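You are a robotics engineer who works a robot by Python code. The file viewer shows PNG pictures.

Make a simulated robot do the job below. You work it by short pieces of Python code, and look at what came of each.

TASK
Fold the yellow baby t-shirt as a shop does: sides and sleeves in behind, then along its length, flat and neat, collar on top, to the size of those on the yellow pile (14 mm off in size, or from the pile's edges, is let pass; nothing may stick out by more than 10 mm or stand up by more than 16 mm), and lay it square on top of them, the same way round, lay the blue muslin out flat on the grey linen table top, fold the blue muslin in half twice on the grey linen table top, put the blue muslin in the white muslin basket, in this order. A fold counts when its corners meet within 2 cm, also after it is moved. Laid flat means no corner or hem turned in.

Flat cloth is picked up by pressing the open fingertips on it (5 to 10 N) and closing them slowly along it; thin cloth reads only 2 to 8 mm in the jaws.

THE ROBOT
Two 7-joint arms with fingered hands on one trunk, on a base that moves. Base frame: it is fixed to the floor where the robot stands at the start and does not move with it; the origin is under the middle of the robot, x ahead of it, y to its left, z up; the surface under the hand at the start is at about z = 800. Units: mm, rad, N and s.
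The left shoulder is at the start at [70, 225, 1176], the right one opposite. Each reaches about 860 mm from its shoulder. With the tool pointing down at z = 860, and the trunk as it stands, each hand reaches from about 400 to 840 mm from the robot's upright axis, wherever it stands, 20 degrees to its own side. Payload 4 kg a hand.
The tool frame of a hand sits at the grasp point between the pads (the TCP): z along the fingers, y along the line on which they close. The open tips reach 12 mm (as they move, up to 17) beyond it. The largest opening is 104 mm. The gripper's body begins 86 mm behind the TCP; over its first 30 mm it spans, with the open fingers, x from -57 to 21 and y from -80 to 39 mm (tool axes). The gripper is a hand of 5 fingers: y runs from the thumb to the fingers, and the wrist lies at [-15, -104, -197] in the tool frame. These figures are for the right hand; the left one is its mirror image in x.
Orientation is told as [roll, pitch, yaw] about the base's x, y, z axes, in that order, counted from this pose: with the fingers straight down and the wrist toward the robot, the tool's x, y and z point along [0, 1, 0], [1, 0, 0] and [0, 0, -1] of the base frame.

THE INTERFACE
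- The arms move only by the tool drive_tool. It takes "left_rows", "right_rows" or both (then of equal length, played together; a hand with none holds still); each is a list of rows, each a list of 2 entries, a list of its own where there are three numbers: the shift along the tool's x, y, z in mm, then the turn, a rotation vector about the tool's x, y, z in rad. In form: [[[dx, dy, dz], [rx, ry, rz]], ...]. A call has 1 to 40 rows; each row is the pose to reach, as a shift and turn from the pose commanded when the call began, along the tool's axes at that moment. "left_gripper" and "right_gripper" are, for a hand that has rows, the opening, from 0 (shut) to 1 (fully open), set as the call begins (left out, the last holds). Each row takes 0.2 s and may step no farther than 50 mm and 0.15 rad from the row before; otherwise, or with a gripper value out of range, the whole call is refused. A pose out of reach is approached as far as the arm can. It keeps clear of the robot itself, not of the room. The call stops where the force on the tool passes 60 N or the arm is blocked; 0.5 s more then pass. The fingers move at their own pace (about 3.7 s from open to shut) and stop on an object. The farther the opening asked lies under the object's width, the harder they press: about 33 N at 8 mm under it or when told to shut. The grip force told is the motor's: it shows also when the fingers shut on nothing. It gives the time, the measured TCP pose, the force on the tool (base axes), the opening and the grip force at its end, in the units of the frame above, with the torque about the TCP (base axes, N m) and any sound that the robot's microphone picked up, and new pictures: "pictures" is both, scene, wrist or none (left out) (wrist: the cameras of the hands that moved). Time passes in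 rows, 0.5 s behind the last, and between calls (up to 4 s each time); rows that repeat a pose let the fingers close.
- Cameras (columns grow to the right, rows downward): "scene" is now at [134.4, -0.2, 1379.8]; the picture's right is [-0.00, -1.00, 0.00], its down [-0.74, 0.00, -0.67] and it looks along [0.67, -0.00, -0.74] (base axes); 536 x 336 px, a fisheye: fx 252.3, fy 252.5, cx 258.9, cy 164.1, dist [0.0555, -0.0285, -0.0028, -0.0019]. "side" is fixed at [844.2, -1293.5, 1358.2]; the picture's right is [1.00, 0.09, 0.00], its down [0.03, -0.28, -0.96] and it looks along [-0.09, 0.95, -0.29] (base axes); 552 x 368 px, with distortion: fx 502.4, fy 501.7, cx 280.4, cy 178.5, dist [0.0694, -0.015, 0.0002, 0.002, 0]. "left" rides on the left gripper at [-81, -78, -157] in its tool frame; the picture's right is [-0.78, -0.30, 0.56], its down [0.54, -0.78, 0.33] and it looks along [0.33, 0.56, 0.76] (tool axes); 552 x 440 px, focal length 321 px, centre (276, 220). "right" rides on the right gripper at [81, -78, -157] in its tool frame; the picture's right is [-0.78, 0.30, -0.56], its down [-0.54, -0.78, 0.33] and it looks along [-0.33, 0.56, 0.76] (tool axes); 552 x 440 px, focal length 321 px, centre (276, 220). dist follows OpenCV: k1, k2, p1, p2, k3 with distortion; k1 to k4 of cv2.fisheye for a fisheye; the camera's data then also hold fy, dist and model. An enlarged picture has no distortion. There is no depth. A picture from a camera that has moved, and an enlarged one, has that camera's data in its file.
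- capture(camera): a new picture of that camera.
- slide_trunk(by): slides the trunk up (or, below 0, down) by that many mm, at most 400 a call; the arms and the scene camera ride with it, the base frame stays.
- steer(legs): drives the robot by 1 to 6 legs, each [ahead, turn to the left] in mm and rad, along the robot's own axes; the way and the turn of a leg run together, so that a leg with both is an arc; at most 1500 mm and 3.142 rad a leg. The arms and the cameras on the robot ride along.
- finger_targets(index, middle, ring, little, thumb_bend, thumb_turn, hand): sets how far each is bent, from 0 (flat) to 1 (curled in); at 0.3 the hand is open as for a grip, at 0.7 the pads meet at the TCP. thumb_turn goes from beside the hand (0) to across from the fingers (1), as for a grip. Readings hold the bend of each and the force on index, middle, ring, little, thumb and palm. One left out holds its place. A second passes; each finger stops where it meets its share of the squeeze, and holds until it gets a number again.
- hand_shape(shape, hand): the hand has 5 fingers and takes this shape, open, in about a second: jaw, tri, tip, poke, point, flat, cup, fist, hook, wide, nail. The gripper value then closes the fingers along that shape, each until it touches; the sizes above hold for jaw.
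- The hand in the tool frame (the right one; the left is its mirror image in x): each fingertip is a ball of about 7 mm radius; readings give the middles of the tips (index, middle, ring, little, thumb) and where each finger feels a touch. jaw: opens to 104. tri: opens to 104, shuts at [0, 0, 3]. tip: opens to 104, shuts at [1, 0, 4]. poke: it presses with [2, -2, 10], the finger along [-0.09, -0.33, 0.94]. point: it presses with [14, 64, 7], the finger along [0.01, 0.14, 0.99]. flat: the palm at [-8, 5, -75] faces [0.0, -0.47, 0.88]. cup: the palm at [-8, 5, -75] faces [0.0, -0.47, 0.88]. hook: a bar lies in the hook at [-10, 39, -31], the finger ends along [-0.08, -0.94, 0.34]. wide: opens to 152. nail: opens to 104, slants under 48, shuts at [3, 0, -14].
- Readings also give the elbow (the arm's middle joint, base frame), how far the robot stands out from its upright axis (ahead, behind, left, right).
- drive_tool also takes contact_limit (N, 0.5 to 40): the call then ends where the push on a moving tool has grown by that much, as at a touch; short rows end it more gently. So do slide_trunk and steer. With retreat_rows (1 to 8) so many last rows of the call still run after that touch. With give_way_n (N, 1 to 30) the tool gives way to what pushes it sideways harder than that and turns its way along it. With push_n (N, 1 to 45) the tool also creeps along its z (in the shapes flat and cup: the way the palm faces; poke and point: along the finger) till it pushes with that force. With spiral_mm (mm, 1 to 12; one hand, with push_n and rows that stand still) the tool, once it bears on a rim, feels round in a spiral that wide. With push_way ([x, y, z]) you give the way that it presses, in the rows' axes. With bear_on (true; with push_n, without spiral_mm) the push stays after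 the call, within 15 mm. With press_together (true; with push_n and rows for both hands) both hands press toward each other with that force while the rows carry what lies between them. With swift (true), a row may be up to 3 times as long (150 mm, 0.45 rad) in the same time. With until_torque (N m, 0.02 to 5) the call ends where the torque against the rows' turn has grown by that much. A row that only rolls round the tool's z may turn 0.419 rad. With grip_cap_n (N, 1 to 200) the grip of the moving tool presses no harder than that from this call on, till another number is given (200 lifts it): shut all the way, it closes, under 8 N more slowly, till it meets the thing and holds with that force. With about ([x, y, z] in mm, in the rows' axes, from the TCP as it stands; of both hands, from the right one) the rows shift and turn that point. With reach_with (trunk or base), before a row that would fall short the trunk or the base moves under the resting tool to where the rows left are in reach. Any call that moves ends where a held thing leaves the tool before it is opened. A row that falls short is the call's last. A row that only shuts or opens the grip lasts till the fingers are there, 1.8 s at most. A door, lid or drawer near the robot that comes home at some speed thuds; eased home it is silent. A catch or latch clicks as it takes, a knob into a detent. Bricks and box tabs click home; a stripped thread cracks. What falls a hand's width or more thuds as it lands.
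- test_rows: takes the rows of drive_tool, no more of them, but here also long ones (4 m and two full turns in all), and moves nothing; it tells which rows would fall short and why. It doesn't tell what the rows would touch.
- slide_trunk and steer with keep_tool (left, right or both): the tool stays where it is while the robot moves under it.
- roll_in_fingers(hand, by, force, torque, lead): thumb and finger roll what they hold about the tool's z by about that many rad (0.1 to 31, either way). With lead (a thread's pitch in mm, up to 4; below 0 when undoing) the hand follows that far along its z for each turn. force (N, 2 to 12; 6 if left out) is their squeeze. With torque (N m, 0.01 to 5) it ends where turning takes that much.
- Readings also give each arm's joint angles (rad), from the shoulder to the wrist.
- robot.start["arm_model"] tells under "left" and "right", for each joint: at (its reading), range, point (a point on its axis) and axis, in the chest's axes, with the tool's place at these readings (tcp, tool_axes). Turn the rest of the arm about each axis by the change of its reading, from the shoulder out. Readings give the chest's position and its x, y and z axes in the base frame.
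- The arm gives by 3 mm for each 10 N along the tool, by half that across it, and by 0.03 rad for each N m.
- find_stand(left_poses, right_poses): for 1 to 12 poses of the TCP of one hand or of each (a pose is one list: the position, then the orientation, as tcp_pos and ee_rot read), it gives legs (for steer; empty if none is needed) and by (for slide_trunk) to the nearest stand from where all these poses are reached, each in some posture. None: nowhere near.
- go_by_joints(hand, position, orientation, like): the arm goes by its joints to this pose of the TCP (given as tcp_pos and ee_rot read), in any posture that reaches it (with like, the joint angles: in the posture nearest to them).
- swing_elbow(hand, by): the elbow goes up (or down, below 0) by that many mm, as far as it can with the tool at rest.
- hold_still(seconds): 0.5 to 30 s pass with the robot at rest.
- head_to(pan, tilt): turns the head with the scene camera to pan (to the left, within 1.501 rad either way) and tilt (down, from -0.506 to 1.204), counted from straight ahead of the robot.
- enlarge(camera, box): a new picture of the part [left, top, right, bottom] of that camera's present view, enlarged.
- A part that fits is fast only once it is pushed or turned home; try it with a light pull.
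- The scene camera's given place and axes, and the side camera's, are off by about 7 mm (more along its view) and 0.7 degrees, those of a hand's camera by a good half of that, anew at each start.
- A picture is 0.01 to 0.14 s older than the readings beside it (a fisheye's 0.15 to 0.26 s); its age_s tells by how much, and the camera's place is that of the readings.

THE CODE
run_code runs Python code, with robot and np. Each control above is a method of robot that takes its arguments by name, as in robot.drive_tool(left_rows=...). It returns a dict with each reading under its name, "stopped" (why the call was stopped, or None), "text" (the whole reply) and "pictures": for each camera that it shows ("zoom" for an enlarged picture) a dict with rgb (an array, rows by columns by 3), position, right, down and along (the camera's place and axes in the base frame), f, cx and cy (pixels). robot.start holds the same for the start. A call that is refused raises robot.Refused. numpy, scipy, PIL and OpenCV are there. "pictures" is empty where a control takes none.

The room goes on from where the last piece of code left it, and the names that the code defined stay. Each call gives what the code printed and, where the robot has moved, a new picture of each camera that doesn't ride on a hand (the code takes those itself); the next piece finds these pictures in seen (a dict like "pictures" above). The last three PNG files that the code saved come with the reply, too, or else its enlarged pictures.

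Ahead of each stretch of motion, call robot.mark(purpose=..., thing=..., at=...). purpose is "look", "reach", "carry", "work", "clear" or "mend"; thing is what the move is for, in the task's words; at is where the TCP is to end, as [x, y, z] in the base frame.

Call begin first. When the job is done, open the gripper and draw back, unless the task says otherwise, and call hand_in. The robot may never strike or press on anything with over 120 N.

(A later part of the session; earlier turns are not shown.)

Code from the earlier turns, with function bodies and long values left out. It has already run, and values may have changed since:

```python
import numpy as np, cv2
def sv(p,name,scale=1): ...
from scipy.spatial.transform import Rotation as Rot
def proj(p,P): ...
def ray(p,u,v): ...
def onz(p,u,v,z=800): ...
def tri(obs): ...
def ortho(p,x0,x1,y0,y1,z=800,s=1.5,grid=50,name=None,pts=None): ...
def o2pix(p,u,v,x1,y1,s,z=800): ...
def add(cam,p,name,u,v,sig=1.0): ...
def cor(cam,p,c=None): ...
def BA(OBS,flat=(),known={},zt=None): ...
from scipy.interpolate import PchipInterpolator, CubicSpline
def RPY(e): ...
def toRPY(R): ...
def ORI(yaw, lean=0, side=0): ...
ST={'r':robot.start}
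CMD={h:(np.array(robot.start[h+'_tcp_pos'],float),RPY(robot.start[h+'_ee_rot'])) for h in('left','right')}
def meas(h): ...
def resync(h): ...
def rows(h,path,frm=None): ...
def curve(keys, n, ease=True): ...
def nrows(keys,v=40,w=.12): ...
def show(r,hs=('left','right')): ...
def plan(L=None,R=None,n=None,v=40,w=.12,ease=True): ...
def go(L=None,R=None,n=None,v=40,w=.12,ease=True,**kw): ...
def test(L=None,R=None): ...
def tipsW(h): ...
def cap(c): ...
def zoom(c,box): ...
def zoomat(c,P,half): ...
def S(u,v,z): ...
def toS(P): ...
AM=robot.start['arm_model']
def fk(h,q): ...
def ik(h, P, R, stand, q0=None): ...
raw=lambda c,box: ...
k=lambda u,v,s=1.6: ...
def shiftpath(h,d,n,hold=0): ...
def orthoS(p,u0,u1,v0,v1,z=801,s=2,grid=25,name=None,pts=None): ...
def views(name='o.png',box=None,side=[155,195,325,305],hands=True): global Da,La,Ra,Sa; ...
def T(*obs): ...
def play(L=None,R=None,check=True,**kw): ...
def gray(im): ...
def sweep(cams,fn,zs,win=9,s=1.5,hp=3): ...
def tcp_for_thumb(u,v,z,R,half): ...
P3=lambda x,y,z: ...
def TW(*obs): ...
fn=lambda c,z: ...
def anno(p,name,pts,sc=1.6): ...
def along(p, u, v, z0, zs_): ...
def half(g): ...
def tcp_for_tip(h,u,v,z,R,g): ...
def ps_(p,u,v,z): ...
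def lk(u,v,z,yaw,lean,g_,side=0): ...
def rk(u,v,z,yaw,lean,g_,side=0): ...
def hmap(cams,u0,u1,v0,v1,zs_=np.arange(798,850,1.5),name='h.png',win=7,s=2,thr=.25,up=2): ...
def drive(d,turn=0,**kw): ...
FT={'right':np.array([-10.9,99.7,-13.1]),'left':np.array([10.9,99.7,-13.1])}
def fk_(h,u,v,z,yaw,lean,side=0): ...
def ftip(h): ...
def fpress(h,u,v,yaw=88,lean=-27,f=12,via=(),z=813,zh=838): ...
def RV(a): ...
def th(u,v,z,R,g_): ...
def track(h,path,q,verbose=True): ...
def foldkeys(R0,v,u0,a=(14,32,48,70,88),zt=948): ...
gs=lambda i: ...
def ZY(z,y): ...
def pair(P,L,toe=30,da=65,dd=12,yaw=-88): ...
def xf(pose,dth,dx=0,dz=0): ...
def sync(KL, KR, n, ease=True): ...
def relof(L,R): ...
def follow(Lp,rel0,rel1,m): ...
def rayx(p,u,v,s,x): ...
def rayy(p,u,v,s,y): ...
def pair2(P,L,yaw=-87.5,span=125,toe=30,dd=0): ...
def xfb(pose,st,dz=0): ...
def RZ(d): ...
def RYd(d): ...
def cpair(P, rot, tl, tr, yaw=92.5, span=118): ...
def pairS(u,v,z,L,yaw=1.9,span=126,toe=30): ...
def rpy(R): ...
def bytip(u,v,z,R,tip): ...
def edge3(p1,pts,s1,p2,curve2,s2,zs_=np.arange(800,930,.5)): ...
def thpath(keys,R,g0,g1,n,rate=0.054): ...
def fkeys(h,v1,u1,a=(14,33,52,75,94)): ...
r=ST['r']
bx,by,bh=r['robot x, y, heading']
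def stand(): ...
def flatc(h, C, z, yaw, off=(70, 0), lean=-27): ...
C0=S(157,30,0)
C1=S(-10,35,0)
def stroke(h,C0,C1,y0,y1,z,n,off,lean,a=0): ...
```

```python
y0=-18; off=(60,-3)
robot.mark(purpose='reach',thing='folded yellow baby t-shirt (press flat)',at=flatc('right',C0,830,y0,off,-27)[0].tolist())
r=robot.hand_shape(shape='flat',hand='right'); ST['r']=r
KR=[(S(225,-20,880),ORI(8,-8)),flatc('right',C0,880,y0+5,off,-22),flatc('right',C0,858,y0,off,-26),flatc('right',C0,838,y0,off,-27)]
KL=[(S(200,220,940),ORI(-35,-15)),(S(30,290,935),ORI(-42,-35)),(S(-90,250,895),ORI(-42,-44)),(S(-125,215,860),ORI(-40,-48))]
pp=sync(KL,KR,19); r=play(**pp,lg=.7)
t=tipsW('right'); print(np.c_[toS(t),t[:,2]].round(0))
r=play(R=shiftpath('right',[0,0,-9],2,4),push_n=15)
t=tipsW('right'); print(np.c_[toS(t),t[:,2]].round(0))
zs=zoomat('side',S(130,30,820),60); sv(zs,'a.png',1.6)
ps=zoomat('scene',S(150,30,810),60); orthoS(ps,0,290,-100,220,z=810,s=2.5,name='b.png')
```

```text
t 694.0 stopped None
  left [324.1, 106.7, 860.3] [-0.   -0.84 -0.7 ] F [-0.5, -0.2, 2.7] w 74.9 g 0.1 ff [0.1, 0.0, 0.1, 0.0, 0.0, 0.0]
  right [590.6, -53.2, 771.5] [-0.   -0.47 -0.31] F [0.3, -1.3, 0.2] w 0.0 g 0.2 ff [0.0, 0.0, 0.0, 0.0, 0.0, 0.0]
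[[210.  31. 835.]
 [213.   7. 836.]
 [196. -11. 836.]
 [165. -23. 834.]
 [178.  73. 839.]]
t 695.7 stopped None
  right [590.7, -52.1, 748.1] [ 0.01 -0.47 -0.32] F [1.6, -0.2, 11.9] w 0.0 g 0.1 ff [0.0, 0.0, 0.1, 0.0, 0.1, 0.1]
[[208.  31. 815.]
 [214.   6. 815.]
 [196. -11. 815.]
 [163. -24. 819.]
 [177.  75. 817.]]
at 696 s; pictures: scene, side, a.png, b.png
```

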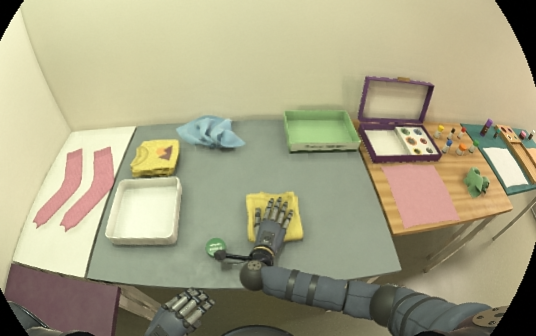

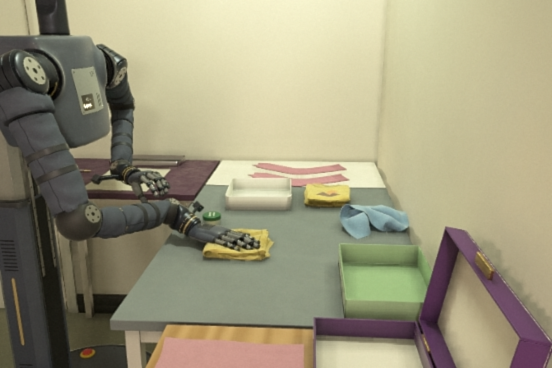

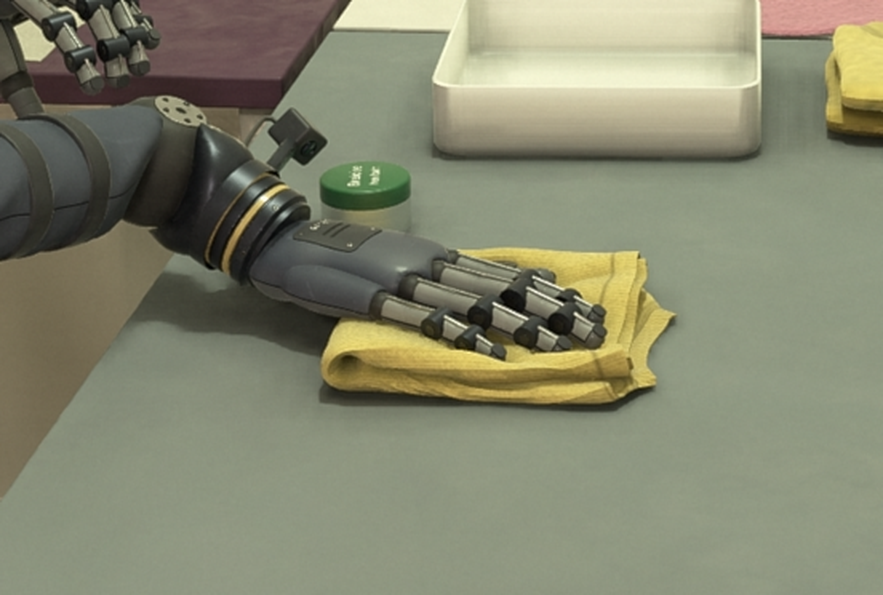

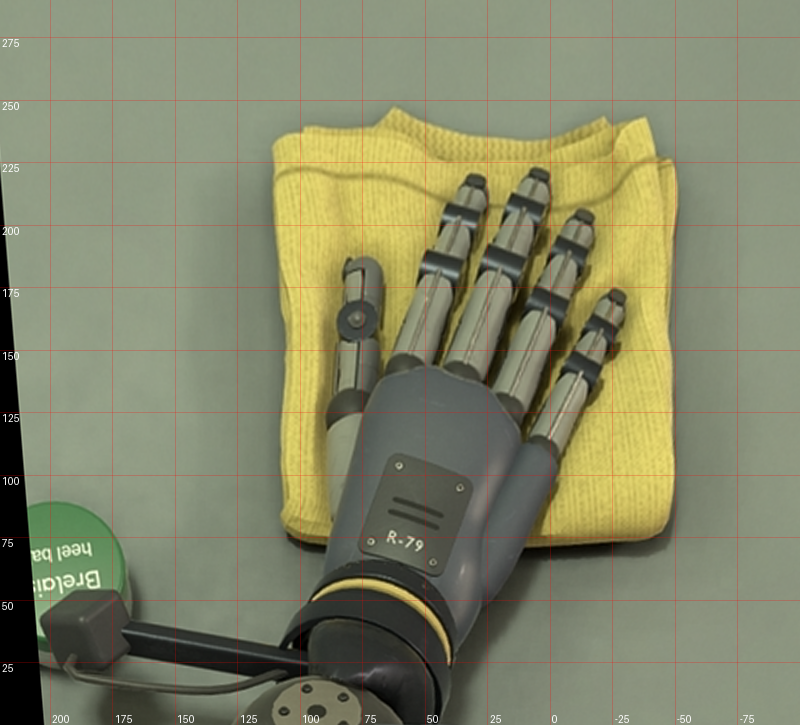

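```python
p0,R0=CMD['right']; print(p0,meas('right')[0])
Cc=S(158,30,0); n=36
fs=PchipInterpolator([0,.2,.5,.76,1],np.array([[158,30,0],[140,26,38],[100,22,125],[52,28,179],[-13,38,182.4]]))
path=[]
for i in range(n):
    s=(i+1)/n; s=0.7*s+0.3*(0.5-0.5*np.cos(np.pi*s)); u,v,a=fs(s)
    path.append((S(u,v,0)+RZ(a)@(p0-Cc)+[0,0,min(2.5,1.3*(i+1))],RZ(a)@R0))
print(max(Rot.from_matrix(path[i][1].T@path[i+1][1]).magnitude() for i in range(n-1)))
robot.mark(purpose='work',thing='folded yellow baby t-shirt, turn and slide to the table edge',at=path[-1][0].tolist())
r=play(R=path)
t=tipsW('right'); print(np.c_[toS(t),t[:,2]].round(0),r['right_joint angles'])
zs=zoomat('side',S(-10,30,820),60); sv(zs,'a.png',1.6)
ps=zoomat('scene',S(-10,30,810),70); orthoS(ps,-130,140,-100,200,z=810,s=2.5,name='b.png')
```

```text
[591.10517206 -52.26678744 744.99724824] [590.7 -52.1 748.1]
0.17523669227549854
Traceback (most recent call last):
  File "code280", line 11, in <module>
    r=play(R=path)
  File "code36", line 11, in play
    if 'every row' not in t['text']: raise RuntimeError(t['text'])
                                     ^^^^^^^^^^^^^^^^^^^^^^^^^^^^^
RuntimeError: right hand would fall short: row 22, 23, 24, 25, 26, 27, 28, 29, 30, 31, 32, 33, 34, 35, 36 (row 22: the arm is stretched; short by 3.0 mm and 0.14 rad; another posture of the arm reaches the last pose; with reach_with the robot looks for a place from which the rows are in reach)
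right fingertips at the last pose, as now bent (base frame): [[390.0, -72.0, 811.0], [385.0, -48.0, 811.0], [400.0, -29.0, 810.0], [431.0, -14.0, 811.0], [426.0, -112.0, 813.0]]
at 696 s; pictures: scene, side
```

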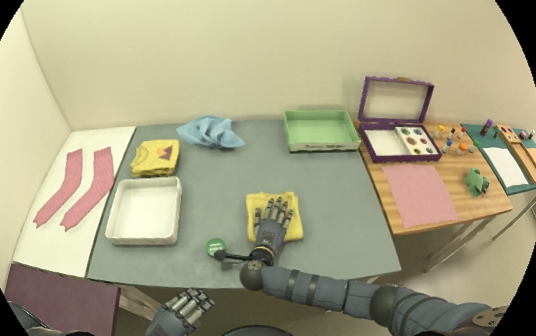

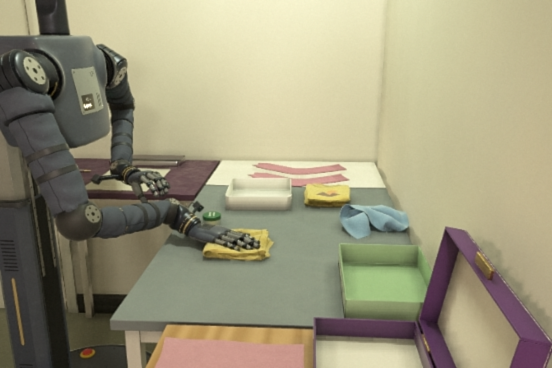

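```python
fs=PchipInterpolator([0,.25,.5,.75,1],np.array([[158,30,0],[120,26,45],[72,24,92],[24,28,141],[-13,36,182.4]]))
n=32; path=[]
for i in range(n):
    s=(i+1)/n; s=0.7*s+0.3*(0.5-0.5*np.cos(np.pi*s)); u,v,a=fs(s)
    path.append((S(u,v,0)+RZ(a)@(p0-Cc)+[0,0,min(2.5,1.3*(i+1))],RZ(a)@R0))
print(max(Rot.from_matrix(path[i][1].T@path[i+1][1]).magnitude() for i in range(n-1)))
robot.mark(purpose='work',thing='folded yellow baby t-shirt, turn and slide to the table edge',at=path[-1][0].tolist())
r=play(R=path)
t=tipsW('right'); print(np.c_[toS(t),t[:,2]].round(0),r['right_joint angles'])
zs=zoomat('side',S(-10,30,820),60); sv(zs,'a.png',1.6)
ps=zoomat('scene',S(-10,30,810),70); orthoS(ps,-130,140,-100,200,z=810,s=2.5,name='b.png')
```

```text
0.1271982520252415
Traceback (most recent call last):
  File "code281", line 9, in <module>
    r=play(R=path)
  File "code36", line 11, in play
    if 'every row' not in t['text']: raise RuntimeError(t['text'])
                                     ^^^^^^^^^^^^^^^^^^^^^^^^^^^^^
RuntimeError: right hand would fall short: row 32 (row 32: the arm would meet the robot's body; short by 1.0 mm and 2.583 rad; another posture of the arm reaches the last pose; with reach_with the robot looks for a place from which the rows are in reach)
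right fingertips at the last pose, as now bent (base frame): [[390.0, -74.0, 811.0], [385.0, -50.0, 811.0], [400.0, -31.0, 810.0], [431.0, -16.0, 811.0], [426.0, -114.0, 813.0]]
at 696 s; pictures: scene, side
```

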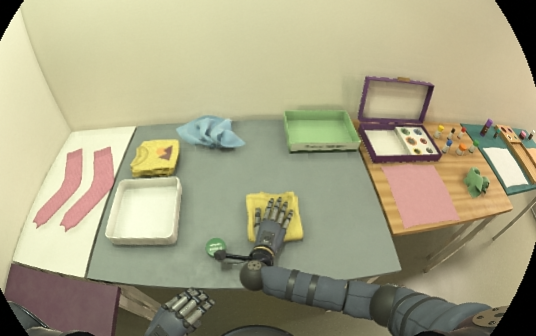

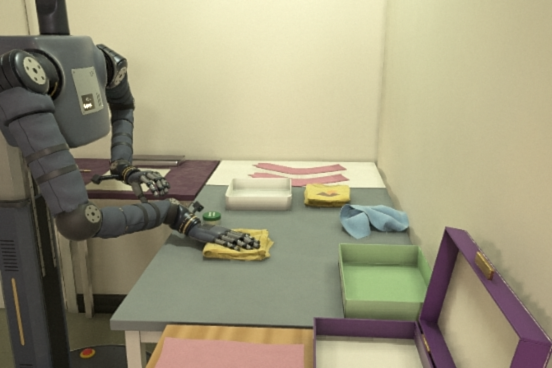

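```python
fs=PchipInterpolator([0,.25,.5,.75,1],np.array([[158,30,0],[120,26,45],[72,24,92],[24,28,140],[-13,36,179.3]]))
n=32; path=[]
for i in range(n):
    s=(i+1)/n; s=0.7*s+0.3*(0.5-0.5*np.cos(np.pi*s)); u,v,a=fs(s)
    path.append((S(u,v,0)+RZ(a)@(p0-Cc)+[0,0,min(2.5,1.3*(i+1))],RZ(a)@R0))
robot.mark(purpose='work',thing='folded yellow baby t-shirt, turn and slide to the table edge',at=path[-1][0].tolist())
r=play(R=path)
t=tipsW('right'); print(np.c_[toS(t),t[:,2]].round(0),r['right_joint angles'])
zs=zoomat('side',S(-10,30,820),60); sv(zs,'a.png',1.6)
ps=zoomat('scene',S(-10,30,810),70); orthoS(ps,-130,140,-100,200,z=810,s=2.5,name='b.png')
```

```text
t 703.4 stopped None
  right [464.2, -85.7, 748.4] [ 0.02 -0.48  2.8 ] F [0.7, -2.0, 9.8] w 95.9 g 0.1 ff [0.0, 0.0, 0.0, 0.0, 0.0, 0.0]
[[-65.  33. 814.]
 [-66.  59. 814.]
 [-50.  76. 814.]
 [-18.  88. 816.]
 [-32.  -4. 818.]] [0.81, 0.134, -1.299, 0.67, -1.349, 1.864, 0.833]
at 703 s; pictures: scene, side, a.png, b.png
```

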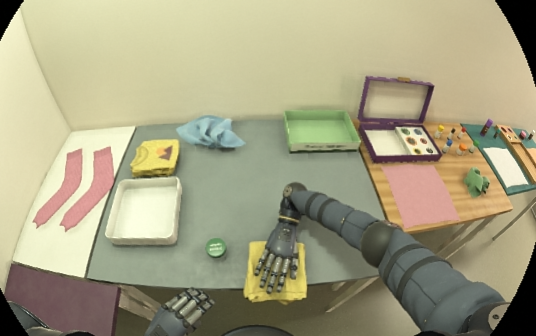

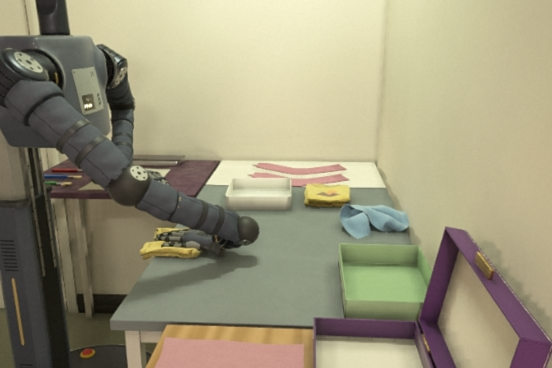

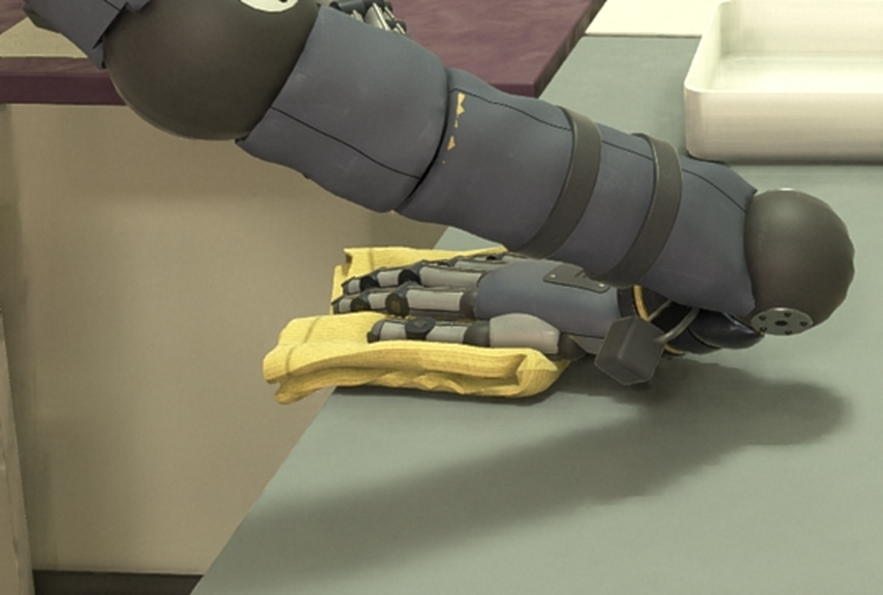

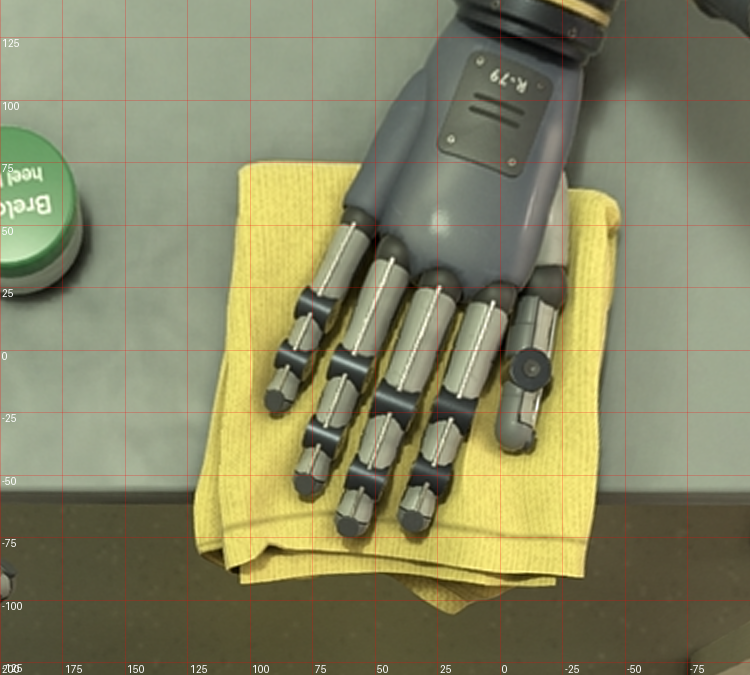

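```python
AX=-2.6; TL,TR=38,12; g=0.7
RL3=ORI(AX-TL,-52); RR3=ORI(AX+TR,-52)
p0,R0=CMD['right']
KR=[(p0+[0,0,28],R0),flatc('right',S(-30,10,0),880,115,off,-27),flatc('right',S(-70,-10,0),895,65,off,-27),flatc('right',S(-110,-15,0),900,30,off,-35),th(-135,-22,772,RR3,g)]
KL=[CMD['left'],CMD['left'],(S(-128,190,850),ORI(-40,-49)),(S(-122,150,830),ORI(-40,-51)),th(-122,135,772,RL3,g)]
pp=sync(KL,KR,30); q=np.array(ST['r']['right_joint angles']); log=[]
for P,R in pp['R']:
    q,e,pts=ik('right',P,R,stand(),q); log.append((int(e),q[4:].round(1).tolist()))
print(log[::3],log[-1]); t=test(**pp)
```

```text
[(0, [-1.1, 1.8, 0.9]), (0, [-1.0, 1.6, 1.0]), (0, [-1.0, 1.4, 1.2]), (0, [-0.9, 1.2, 1.3]), (0, [-0.9, 0.8, 1.4]), (0, [-0.9, 0.3, 1.4]), (0, [-0.9, 0.0, 1.3]), (0, [-1.2, 0.1, 1.3]), (0, [-0.5, 0.3, 0.3]), (0, [0.1, 0.5, -0.3])] (0, [0.3, 0.7, -0.4])
every row is in reach
left fingertips at the last pose, as now bent (base frame): [[367.0, -12.0, 840.0], [378.0, 1.0, 840.0], [388.0, 15.0, 843.0], [390.0, 33.0, 854.0], [329.0, 28.0, 772.0]]
right fingertips at the last pose, as now bent (base frame): [[384.0, -107.0, 897.0], [397.0, -128.0, 902.0], [392.0, -151.0, 898.0], [373.0, -177.0, 890.0], [339.0, -90.0, 881.0]]
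at 703 s; pictures: scene, side
```

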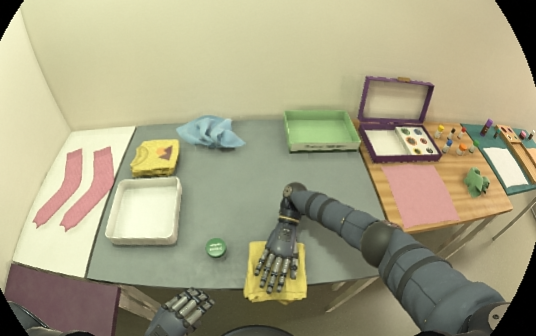

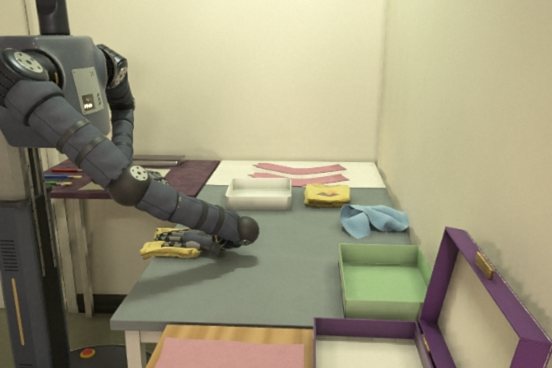

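```python
robot.mark(purpose='reach',thing='folded yellow baby t-shirt, collar end',at=KR[-1][0].tolist())
r=play(**pp)
r=robot.hand_shape(shape='jaw',hand='right'); ST['r']=r; print(r['right_joint angles'],r['left_joint angles'])
pl=cap('left'); pr=cap('right'); 
zl=zoom('left',[220,130,500,360]); zr=zoom('right',[52,130,332,360]); sv(np.hstack([zl['rgb'],zr['rgb']]),'a.png',1.6)
zs=zoomat('side',S(-20,40,810),45); sv(zs,'c.png',1.6)
ps=zoomat('scene',S(-20,40,810),60); orthoS(ps,-140,110,-80,170,z=815,s=3,name='b.png')
```

```text
t 710.3 stopped None
  left [348.7, 11.3, 809.0] [-0.01 -0.91 -0.7 ] F [-1.1, 0.2, 1.3] w 74.9 g 0.1 ff [0.0, 0.0, 0.0, 0.0, 0.0, 0.0]
  right [346.0, -125.6, 807.2] [-0.01 -0.9   0.17] F [-0.6, -2.3, -0.6] w 95.9 g 0.1 ff [0.0, 0.0, 0.1, 0.0, 0.0, 0.0]
[-0.585, 0.616, -0.925, 1.868, -2.044, -1.038, 2.149] [-0.367, 0.7, -1.03, 1.883, -2.276, -0.627, 2.398]
at 711 s; pictures: scene, side, a.png, c.png, b.png
```

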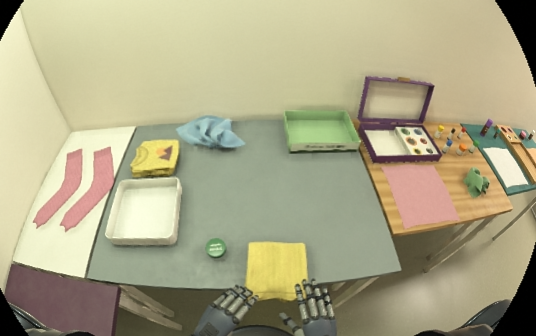

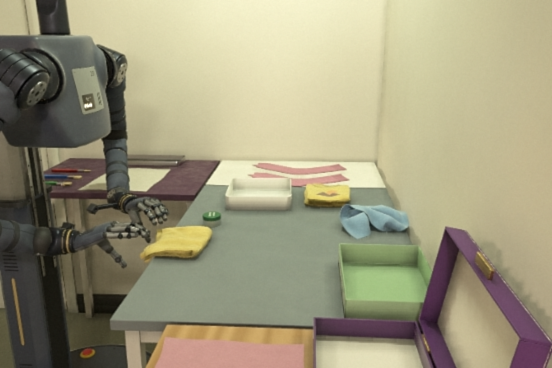

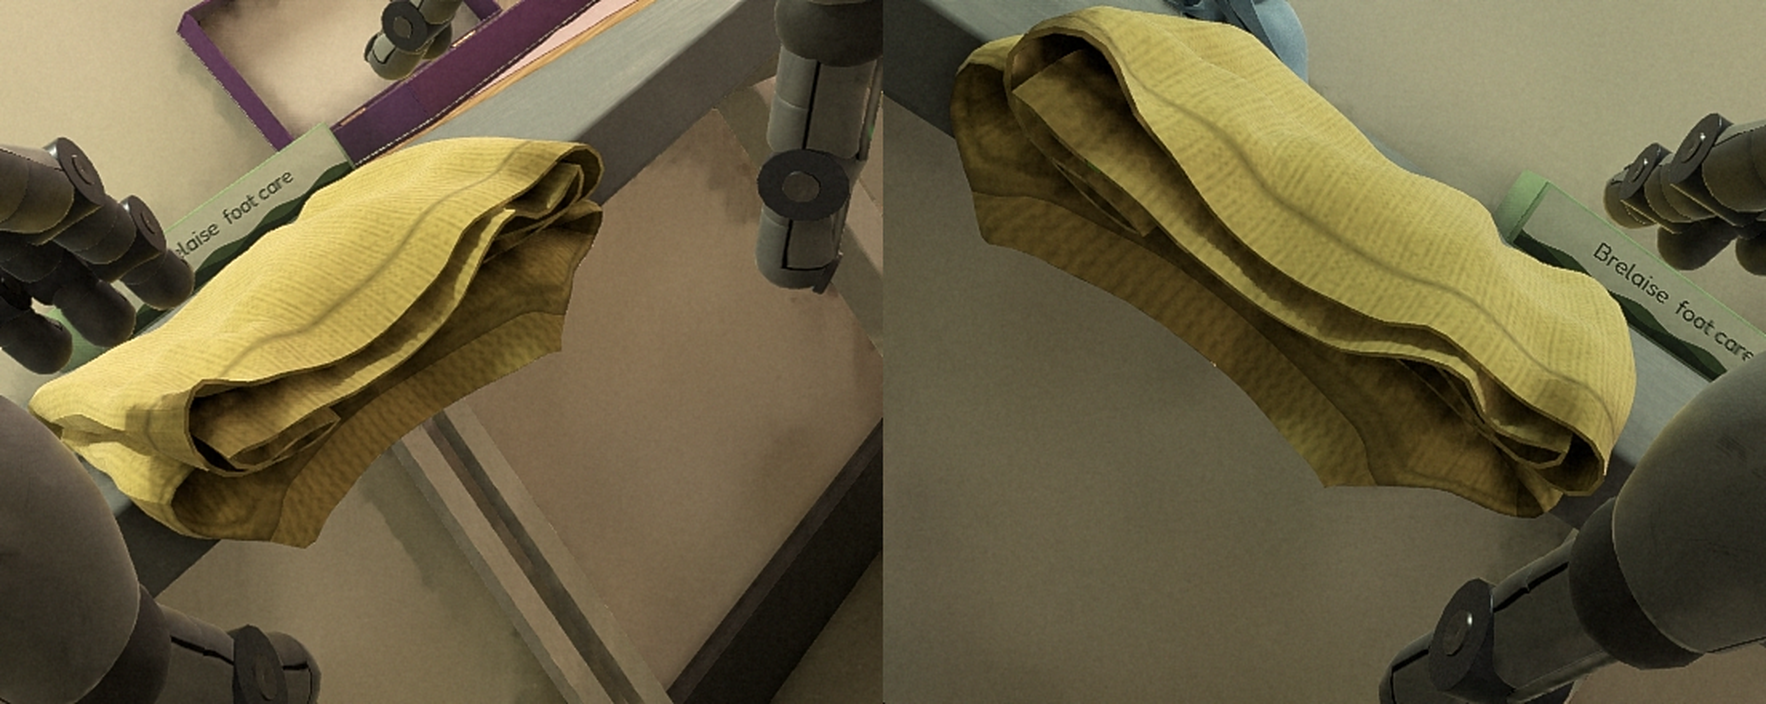

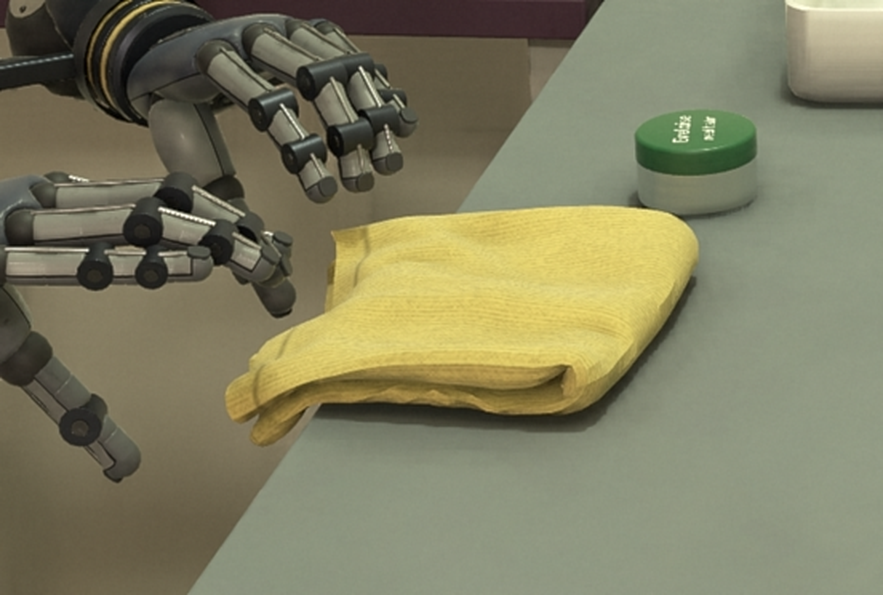

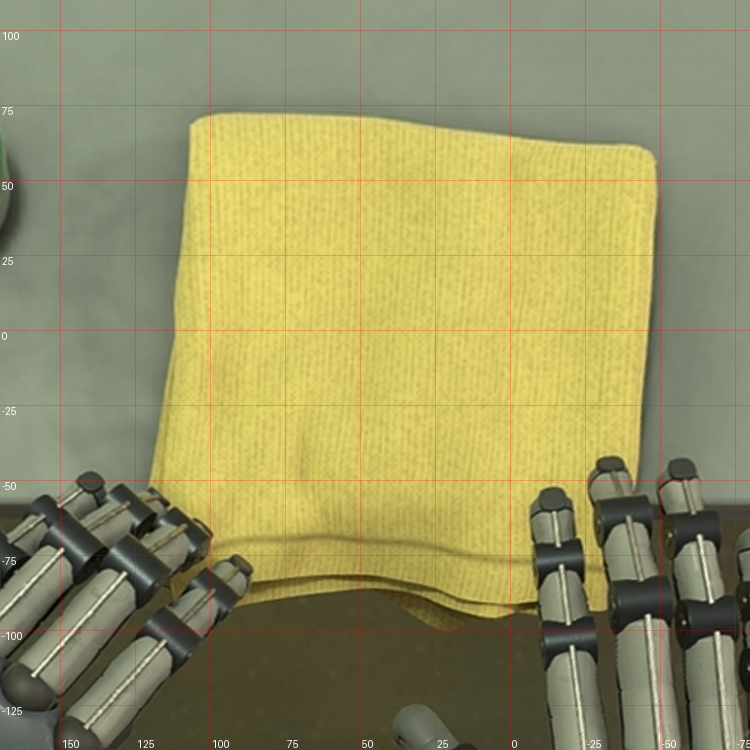

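```python
o=883
for nm,a,b in(('collar L',(312,547),(987,242)),('collar R',(560,351),(1325,487)),('seam L',(272,540),(973,192)),('seam R',(565,315),(1378,485)),('sh R',(601,212),(1538,517)),('hem R',(600,160),(1600,490)),('hem L',(192,390),(1040,27)),('flapL',(333,410),(1145,235)),('flapR',(515,212),(1478,400))):
    print(nm,T((zl,*a,1.6),(zr,b[0]-o,b[1],1.6)))
edge3(zl,[(175,495),(185,530),(230,540)],1.6,zr,[(1005-o,65),(965-o,65),(952-o,100),(962-o,160),(973,192)],1.6,np.arange(750,830,.5))
```

```text
collar L (array([-78.3,  97.7, 768. ]), array([0.8, 0.8]))
collar R (array([-87.4,  13.4, 764.3]), array([0.6, 0.6]))
seam L (array([-78.8, 105. , 775.6]), array([0.5, 0.5]))
seam R (array([-85.7,   4.1, 770. ]), array([0.7, 0.7]))
sh R (array([-81.3, -30.8, 782.2]), array([0.1, 0.1]))
hem R (array([-84.6, -37.8, 795.3]), array([0.5, 0.5]))
hem L (array([-95.5, 105.7, 815.4]), array([1.3, 1.3]))
flapL (array([-79.4,  73.2, 788.5]), array([0.6, 0.6]))
flapR (array([-84. ,  -3.3, 798.2]), array([0.5, 0.5]))
(175, 495) [-80. 118. 798.] 0.6
(185, 530) [-74. 119. 789.] 0.3
(230, 540) [-75. 112. 780.] 0.4
at 711 s; pictures: none, as the robot has not moved
```

```python
RL3=ORI(AX-TL,-54); RR3=ORI(AX+TR,-54); g=0.8
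KL=[th(-108,128,750,RL3,g),th(-80,108,748,RL3,g),th(-63,95,750,RL3,g)]
KR=[th(-120,-20,754,RR3,g),th(-88,-15,752,RR3,g),th(-63,-12,753,RR3,g)]
robot.mark(purpose='reach',thing='folded yellow baby t-shirt, collar end',at=KL[-1][0].tolist())
A=sync(KL,KR,9); r=play(**A,lg=g,rg=g)
PL=thpath([(-63,95,750),(-64,95,775),(-68,95,796)],RL3,.8,.42,8)
PR=thpath([(-63,-12,753),(-65,-12,776),(-70,-12,796)],RR3,.8,.42,8)
r=play(L=PL,R=PR,lg=.42,rg=.42)
zl=zoom('left',[220,130,500,360]); zr=zoom('right',[52,130,332,360]); sv(np.hstack([zl['rgb'],zr['rgb']]),'a.png',1.6)
zs=zoomat('side',S(-20,40,810),45); sv(zs,'c.png',1.6)
ps=zoomat('scene',S(-20,40,810),60); orthoS(ps,-140,110,-80,170,z=815,s=3,name='b.png')
for h in('left','right'):
    t=tipsW(h); print(h,np.c_[toS(t),t[:,2]].round(0))
```

```text
t 713.5 stopped None
  left [410.0, -27.4, 792.2] [-0.   -0.94 -0.7 ] F [-2.1, 1.3, 1.6] w 85.4 g 0.0 ff [0.0, 0.0, 0.0, 0.0, 0.0, 0.0]
  right [419.7, -114.1, 792.7] [-0.02 -0.93  0.18] F [-1.5, -1.4, 0.2] w 84.3 g 0.1 ff [0.0, 0.1, 0.1, 0.1, 0.0, 0.1]
t 715.1 stopped stopped in row 7 (left hand): the held thing left the tool; the commanded pose is now the measured one
  left [398.9, -20.8, 813.5] [-0.   -0.94 -0.7 ] F [-0.9, 0.1, 0.7] w 40.9 g 0.0 ff [0.1, 0.1, 0.0, 0.0, 0.0, 0.1]
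  right [404.8, -115.7, 812.2] [-0.02 -0.93  0.18] F [0.8, -0.7, -1.9] w 32.9 g 3.3 ff [0.0, 0.0, 0.1, 0.0, 0.0, 0.0]
left [[-44.  66. 834.]
 [-32.  79. 834.]
 [-22.  94. 837.]
 [-20. 110. 846.]
 [-66.  94. 788.]]
right [[-38.  -3. 827.]
 [-35. -20. 829.]
 [-36. -36. 829.]
 [-44. -52. 837.]
 [-62. -11. 795.]]
at 716 s; pictures: scene, side, a.png, c.png, b.png
```

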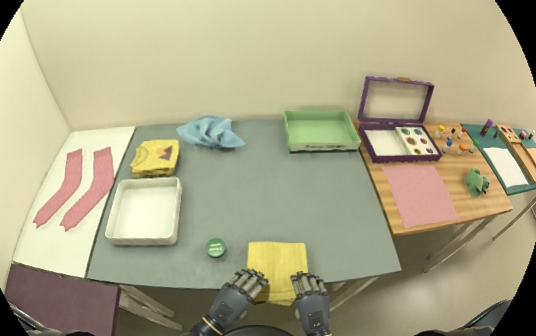

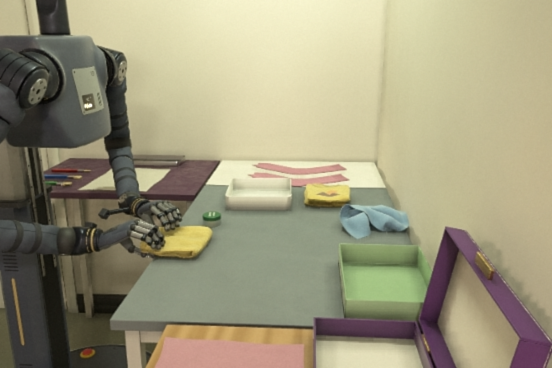

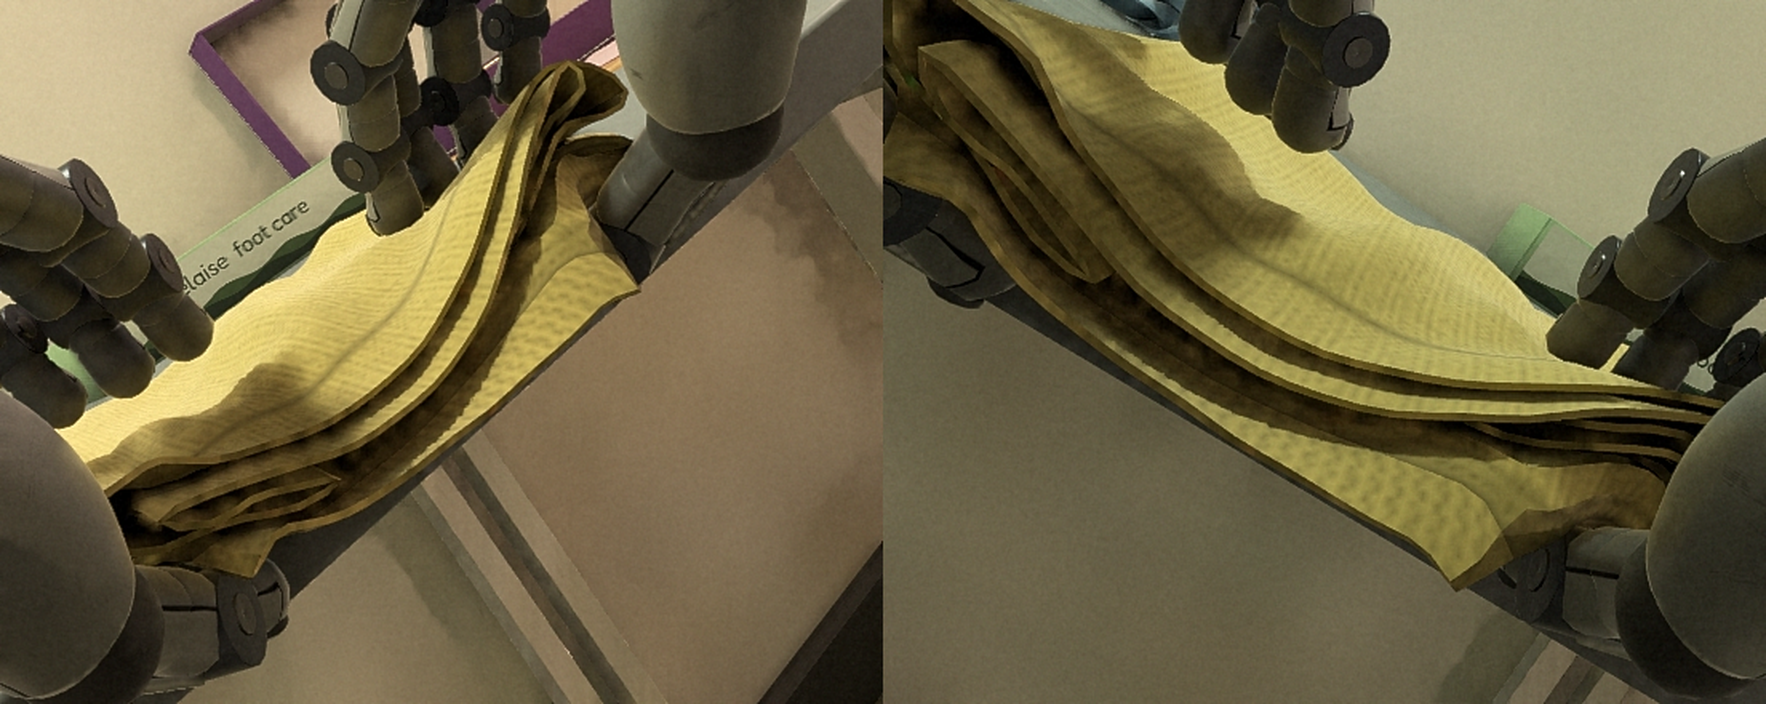

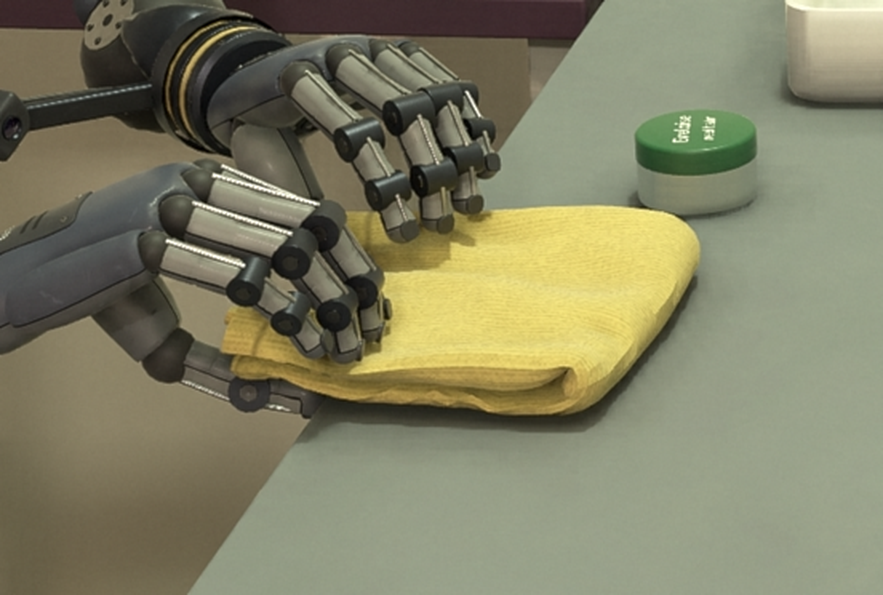

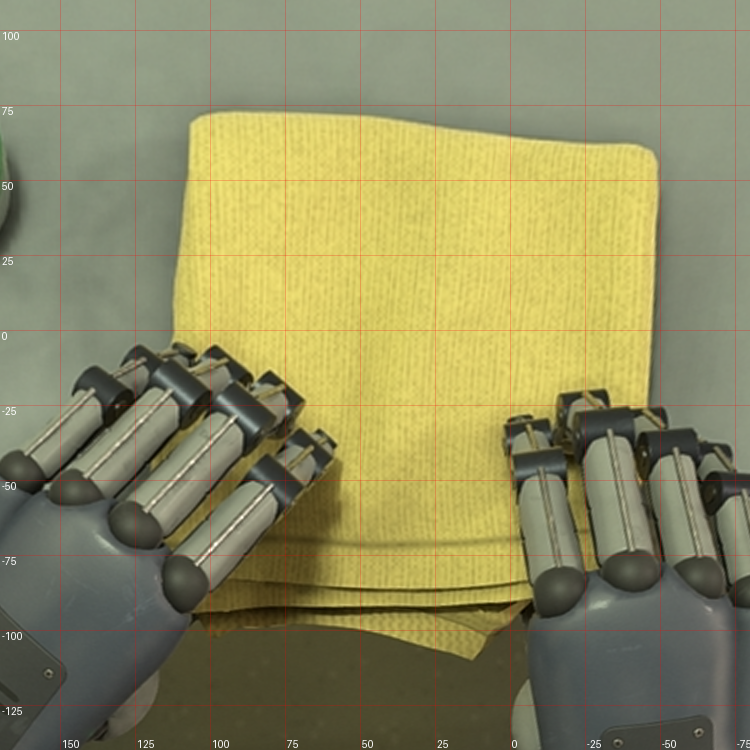

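```python
def cp2(P,rot,yaw,tl,tr,ln,span=106):
    Z=RZ(yaw); a=Z@[0,1,0]; P=np.array(P,float)
    return (P+a*span/2,Z@RYd(rot)@ORI(-tl,ln)),(P-a*span/2,Z@RYd(rot)@ORI(tr,ln))
def tst(KL,KR,n=30):
    pp=sync(KL,KR,n); t=robot.test_rows(left_rows=rows('left',pp['L']),right_rows=rows('right',pp['R'])); return [l[:230] for l in t['text'].split('\n') if 'fingertips' not in l]
for ln,tl,tr in((-68,32,12),(-68,36,10),(-62,34,12)):
    d=-ln-45
    pre=[cp2(S(-58,42,812),0,AX,tl,tr,ln),cp2(S(-30,42,880),20,AX,tl,tr,ln),cp2(S(30,60,1000),40+d,AX+5,tl,tr,ln),cp2((540,-60,1050),45+d,25,tl,tr,ln)]
    lay=[cp2(P,ro+d,92.5,tl,tr,ln) for P,ro in(((848,240,1020),45),((848,275,985),55),((848,330,930),70),((847,375,888),82),((846,395,868),88),((846,435,885),78))]
    for st,dz in(((350,97,46),0),((360,100,48),-30)):
        K=pre+[(xfb(a,st,dz),xfb(b,st,dz)) for a,b in lay]
        print(ln,tl,tr,st,tst([k_[0] for k_ in K],[k_[1] for k_ in K],40))
```

```text
-68 32 12 (350, 97, 46) ['right hand would fall short: row 13, 14, 15, 16, 17, 18, 19, 20, 21, 22, 23, 24, 25, 26, 27, 28, 29 (row 13: joint 4 at its end (1 is at the shoulder); short by 9.0 mm and 0.052 rad; another posture of the arm reaches the last pos']
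-68 32 12 (360, 100, 48) ["right hand would fall short: row 13, 14, 15, 16, 17, 18, 19, 20, 21, 22, 23, 24, 25, 26, 27, 28, 29, 30 (row 13: the arm would meet the robot's body; short by 10.0 mm and 0.052 rad; another posture of the arm reaches the last pose"]
-68 36 10 (350, 97, 46) ["right hand would fall short: row 13, 14, 15, 16, 17, 18, 19, 20, 21, 22, 23, 24, 25, 26, 27, 28, 29 (row 13: the arm would meet the robot's body; short by 13.0 mm and 0.07 rad; another posture of the arm reaches the last pose; wit"]
-68 36 10 (360, 100, 48) ["right hand would fall short: row 13, 14, 15, 16, 17, 18, 19, 20, 21, 22, 23, 24, 25, 26, 27, 28, 29, 30 (row 13: the arm would meet the robot's body; short by 14.0 mm and 0.07 rad; another posture of the arm reaches the last pose;"]
-62 34 12 (350, 97, 46) ["right hand would fall short: row 12, 13, 14, 15, 16, 17, 18, 19, 20, 21, 22, 23, 24, 25, 26, 27, 28 (row 12: the arm would meet the robot's body; short by 15.0 mm and 0.07 rad; another posture of the arm reaches the last pose; wit"]
-62 34 12 (360, 100, 48) ["right hand would fall short: row 12, 13, 14, 15, 16, 17, 18, 19, 20, 21, 22, 23, 24, 25, 26, 27, 28, 29 (row 12: the arm would meet the robot's body; short by 18.0 mm and 0.087 rad; another posture of the arm reaches the last pose"]
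at 716 s; pictures: scene, side
```

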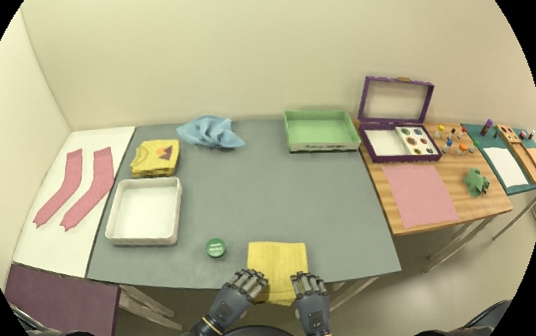

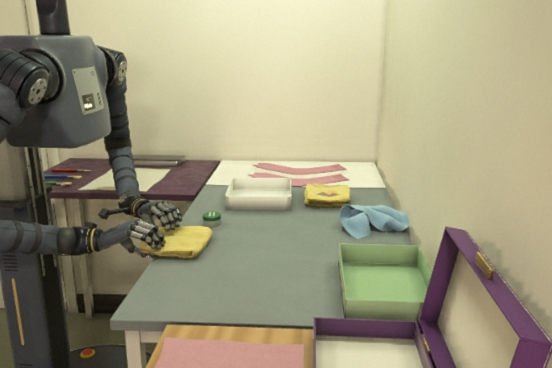

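```python
for ln,tl,tr in((-68,32,12),(-68,36,10),(-62,34,12)):
    d=-ln-45
    pre=[cp2(S(-58,42,812),0,AX,tl,tr,ln),cp2(S(-20,38,880),25,AX,tl,tr,ln),cp2(S(60,5,950),32+d,10,tl,tr,ln),cp2((575,-190,1005),45+d,30,tl,tr,ln)]
    lay=[cp2(P,ro+d,92.5,tl,tr,ln) for P,ro in(((848,240,1020),45),((848,275,985),55),((848,330,930),70),((847,375,888),82),((846,395,868),88),((846,435,885),78))]
    for st,dz in(((350,97,46),0),((360,100,48),-30)):
        K=pre+[(xfb(a,st,dz),xfb(b,st,dz)) for a,b in lay]
        print(ln,tl,tr,st,tst([k_[0] for k_ in K],[k_[1] for k_ in K],40))
```

```text
-68 32 12 (350, 97, 46) ['every row is in reach']
-68 32 12 (360, 100, 48) ['every row is in reach']
-68 36 10 (350, 97, 46) ['every row is in reach']
-68 36 10 (360, 100, 48) ['every row is in reach']
-62 34 12 (350, 97, 46) ['every row is in reach']
-62 34 12 (360, 100, 48) ['every row is in reach']
at 716 s; pictures: scene, side
```

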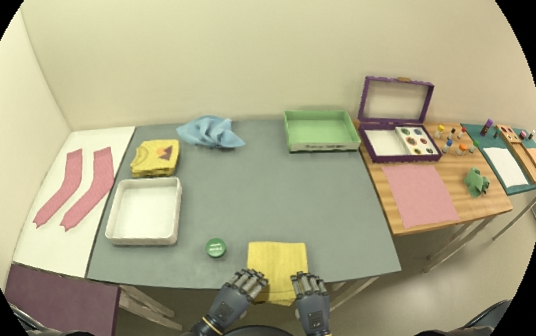

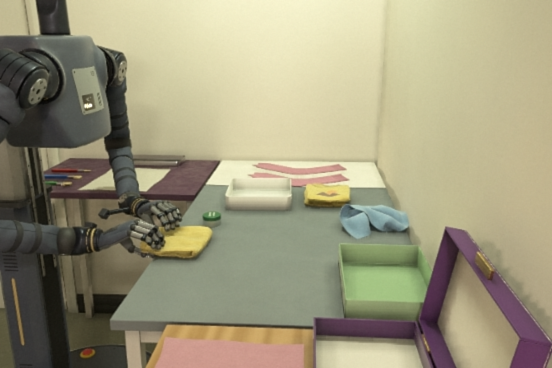

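```python
TL,TR,LN=34,12,-68
RL4=ORI(AX-TL,LN); RR4=ORI(AX+TR,LN)
robot.mark(purpose='work',thing='folded yellow baby t-shirt, collar end',at=th(-63,94,802,RL4,.08)[0].tolist())
r=play(**sync([th(-64,94,798,RL4,.39)],[th(-64,-11,798,RR4,.33)],3))
PL=thpath([(-64,94,798),(-63,94,802)],RL4,.39,.07,8); PR=thpath([(-64,-11,798),(-63,-11,802)],RR4,.33,.07,8)
r=play(L=PL+[PL[-1]]*2,R=PR+[PR[-1]]*2,lg=0,rg=0,grip_cap_n=16)
zl=zoom('left',[220,130,500,360]); zr=zoom('right',[52,130,332,360]); sv(np.hstack([zl['rgb'],zr['rgb']]),'a.png',1.6)
zs=zoomat('side',S(-20,40,810),45); sv(zs,'c.png',1.6)
ps=zoomat('scene',S(-20,40,810),60); orthoS(ps,-140,110,-80,170,z=815,s=3,name='b.png')
for h in('left','right'):
    t=tipsW(h); print(h,np.c_[toS(t),t[:,2]].round(0))
```

```text
t 716.6 stopped None
  left [395.3, -16.1, 825.0] [-0.   -1.19 -0.63] F [-1.1, -1.3, 1.0] w 42.3 g 0.0 ff [0.1, 0.0, 0.0, 0.1, 0.0, 0.0]
  right [399.1, -115.3, 821.5] [-0.   -1.18  0.17] F [0.1, -1.2, -1.6] w 43.0 g 0.2 ff [0.0, 0.0, 0.0, 0.1, 0.0, 0.1]
t 719.1 stopped None
  left [391.5, -12.1, 813.9] [-0.   -1.19 -0.64] F [-1.2, -1.4, 3.5] w 0.0 g 15.7 ff [0.0, 0.0, 0.1, 0.0, 0.1, 0.1]
  right [395.2, -116.2, 813.1] [-0.   -1.18  0.17] F [0.8, -1.8, 0.4] w 0.0 g 11.1 ff [0.0, 0.0, 0.0, 0.0, 0.1, 0.1]
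left [[-61.  83. 818.]
 [-49.  97. 818.]
 [-44. 114. 814.]
 [-43. 133. 820.]
 [-61.  93. 801.]]
right [[-56.  -3. 816.]
 [-53. -21. 817.]
 [-57. -38. 813.]
 [-68. -55. 819.]
 [-63. -11. 798.]]
at 723 s; pictures: scene, side, a.png, c.png, b.png
```

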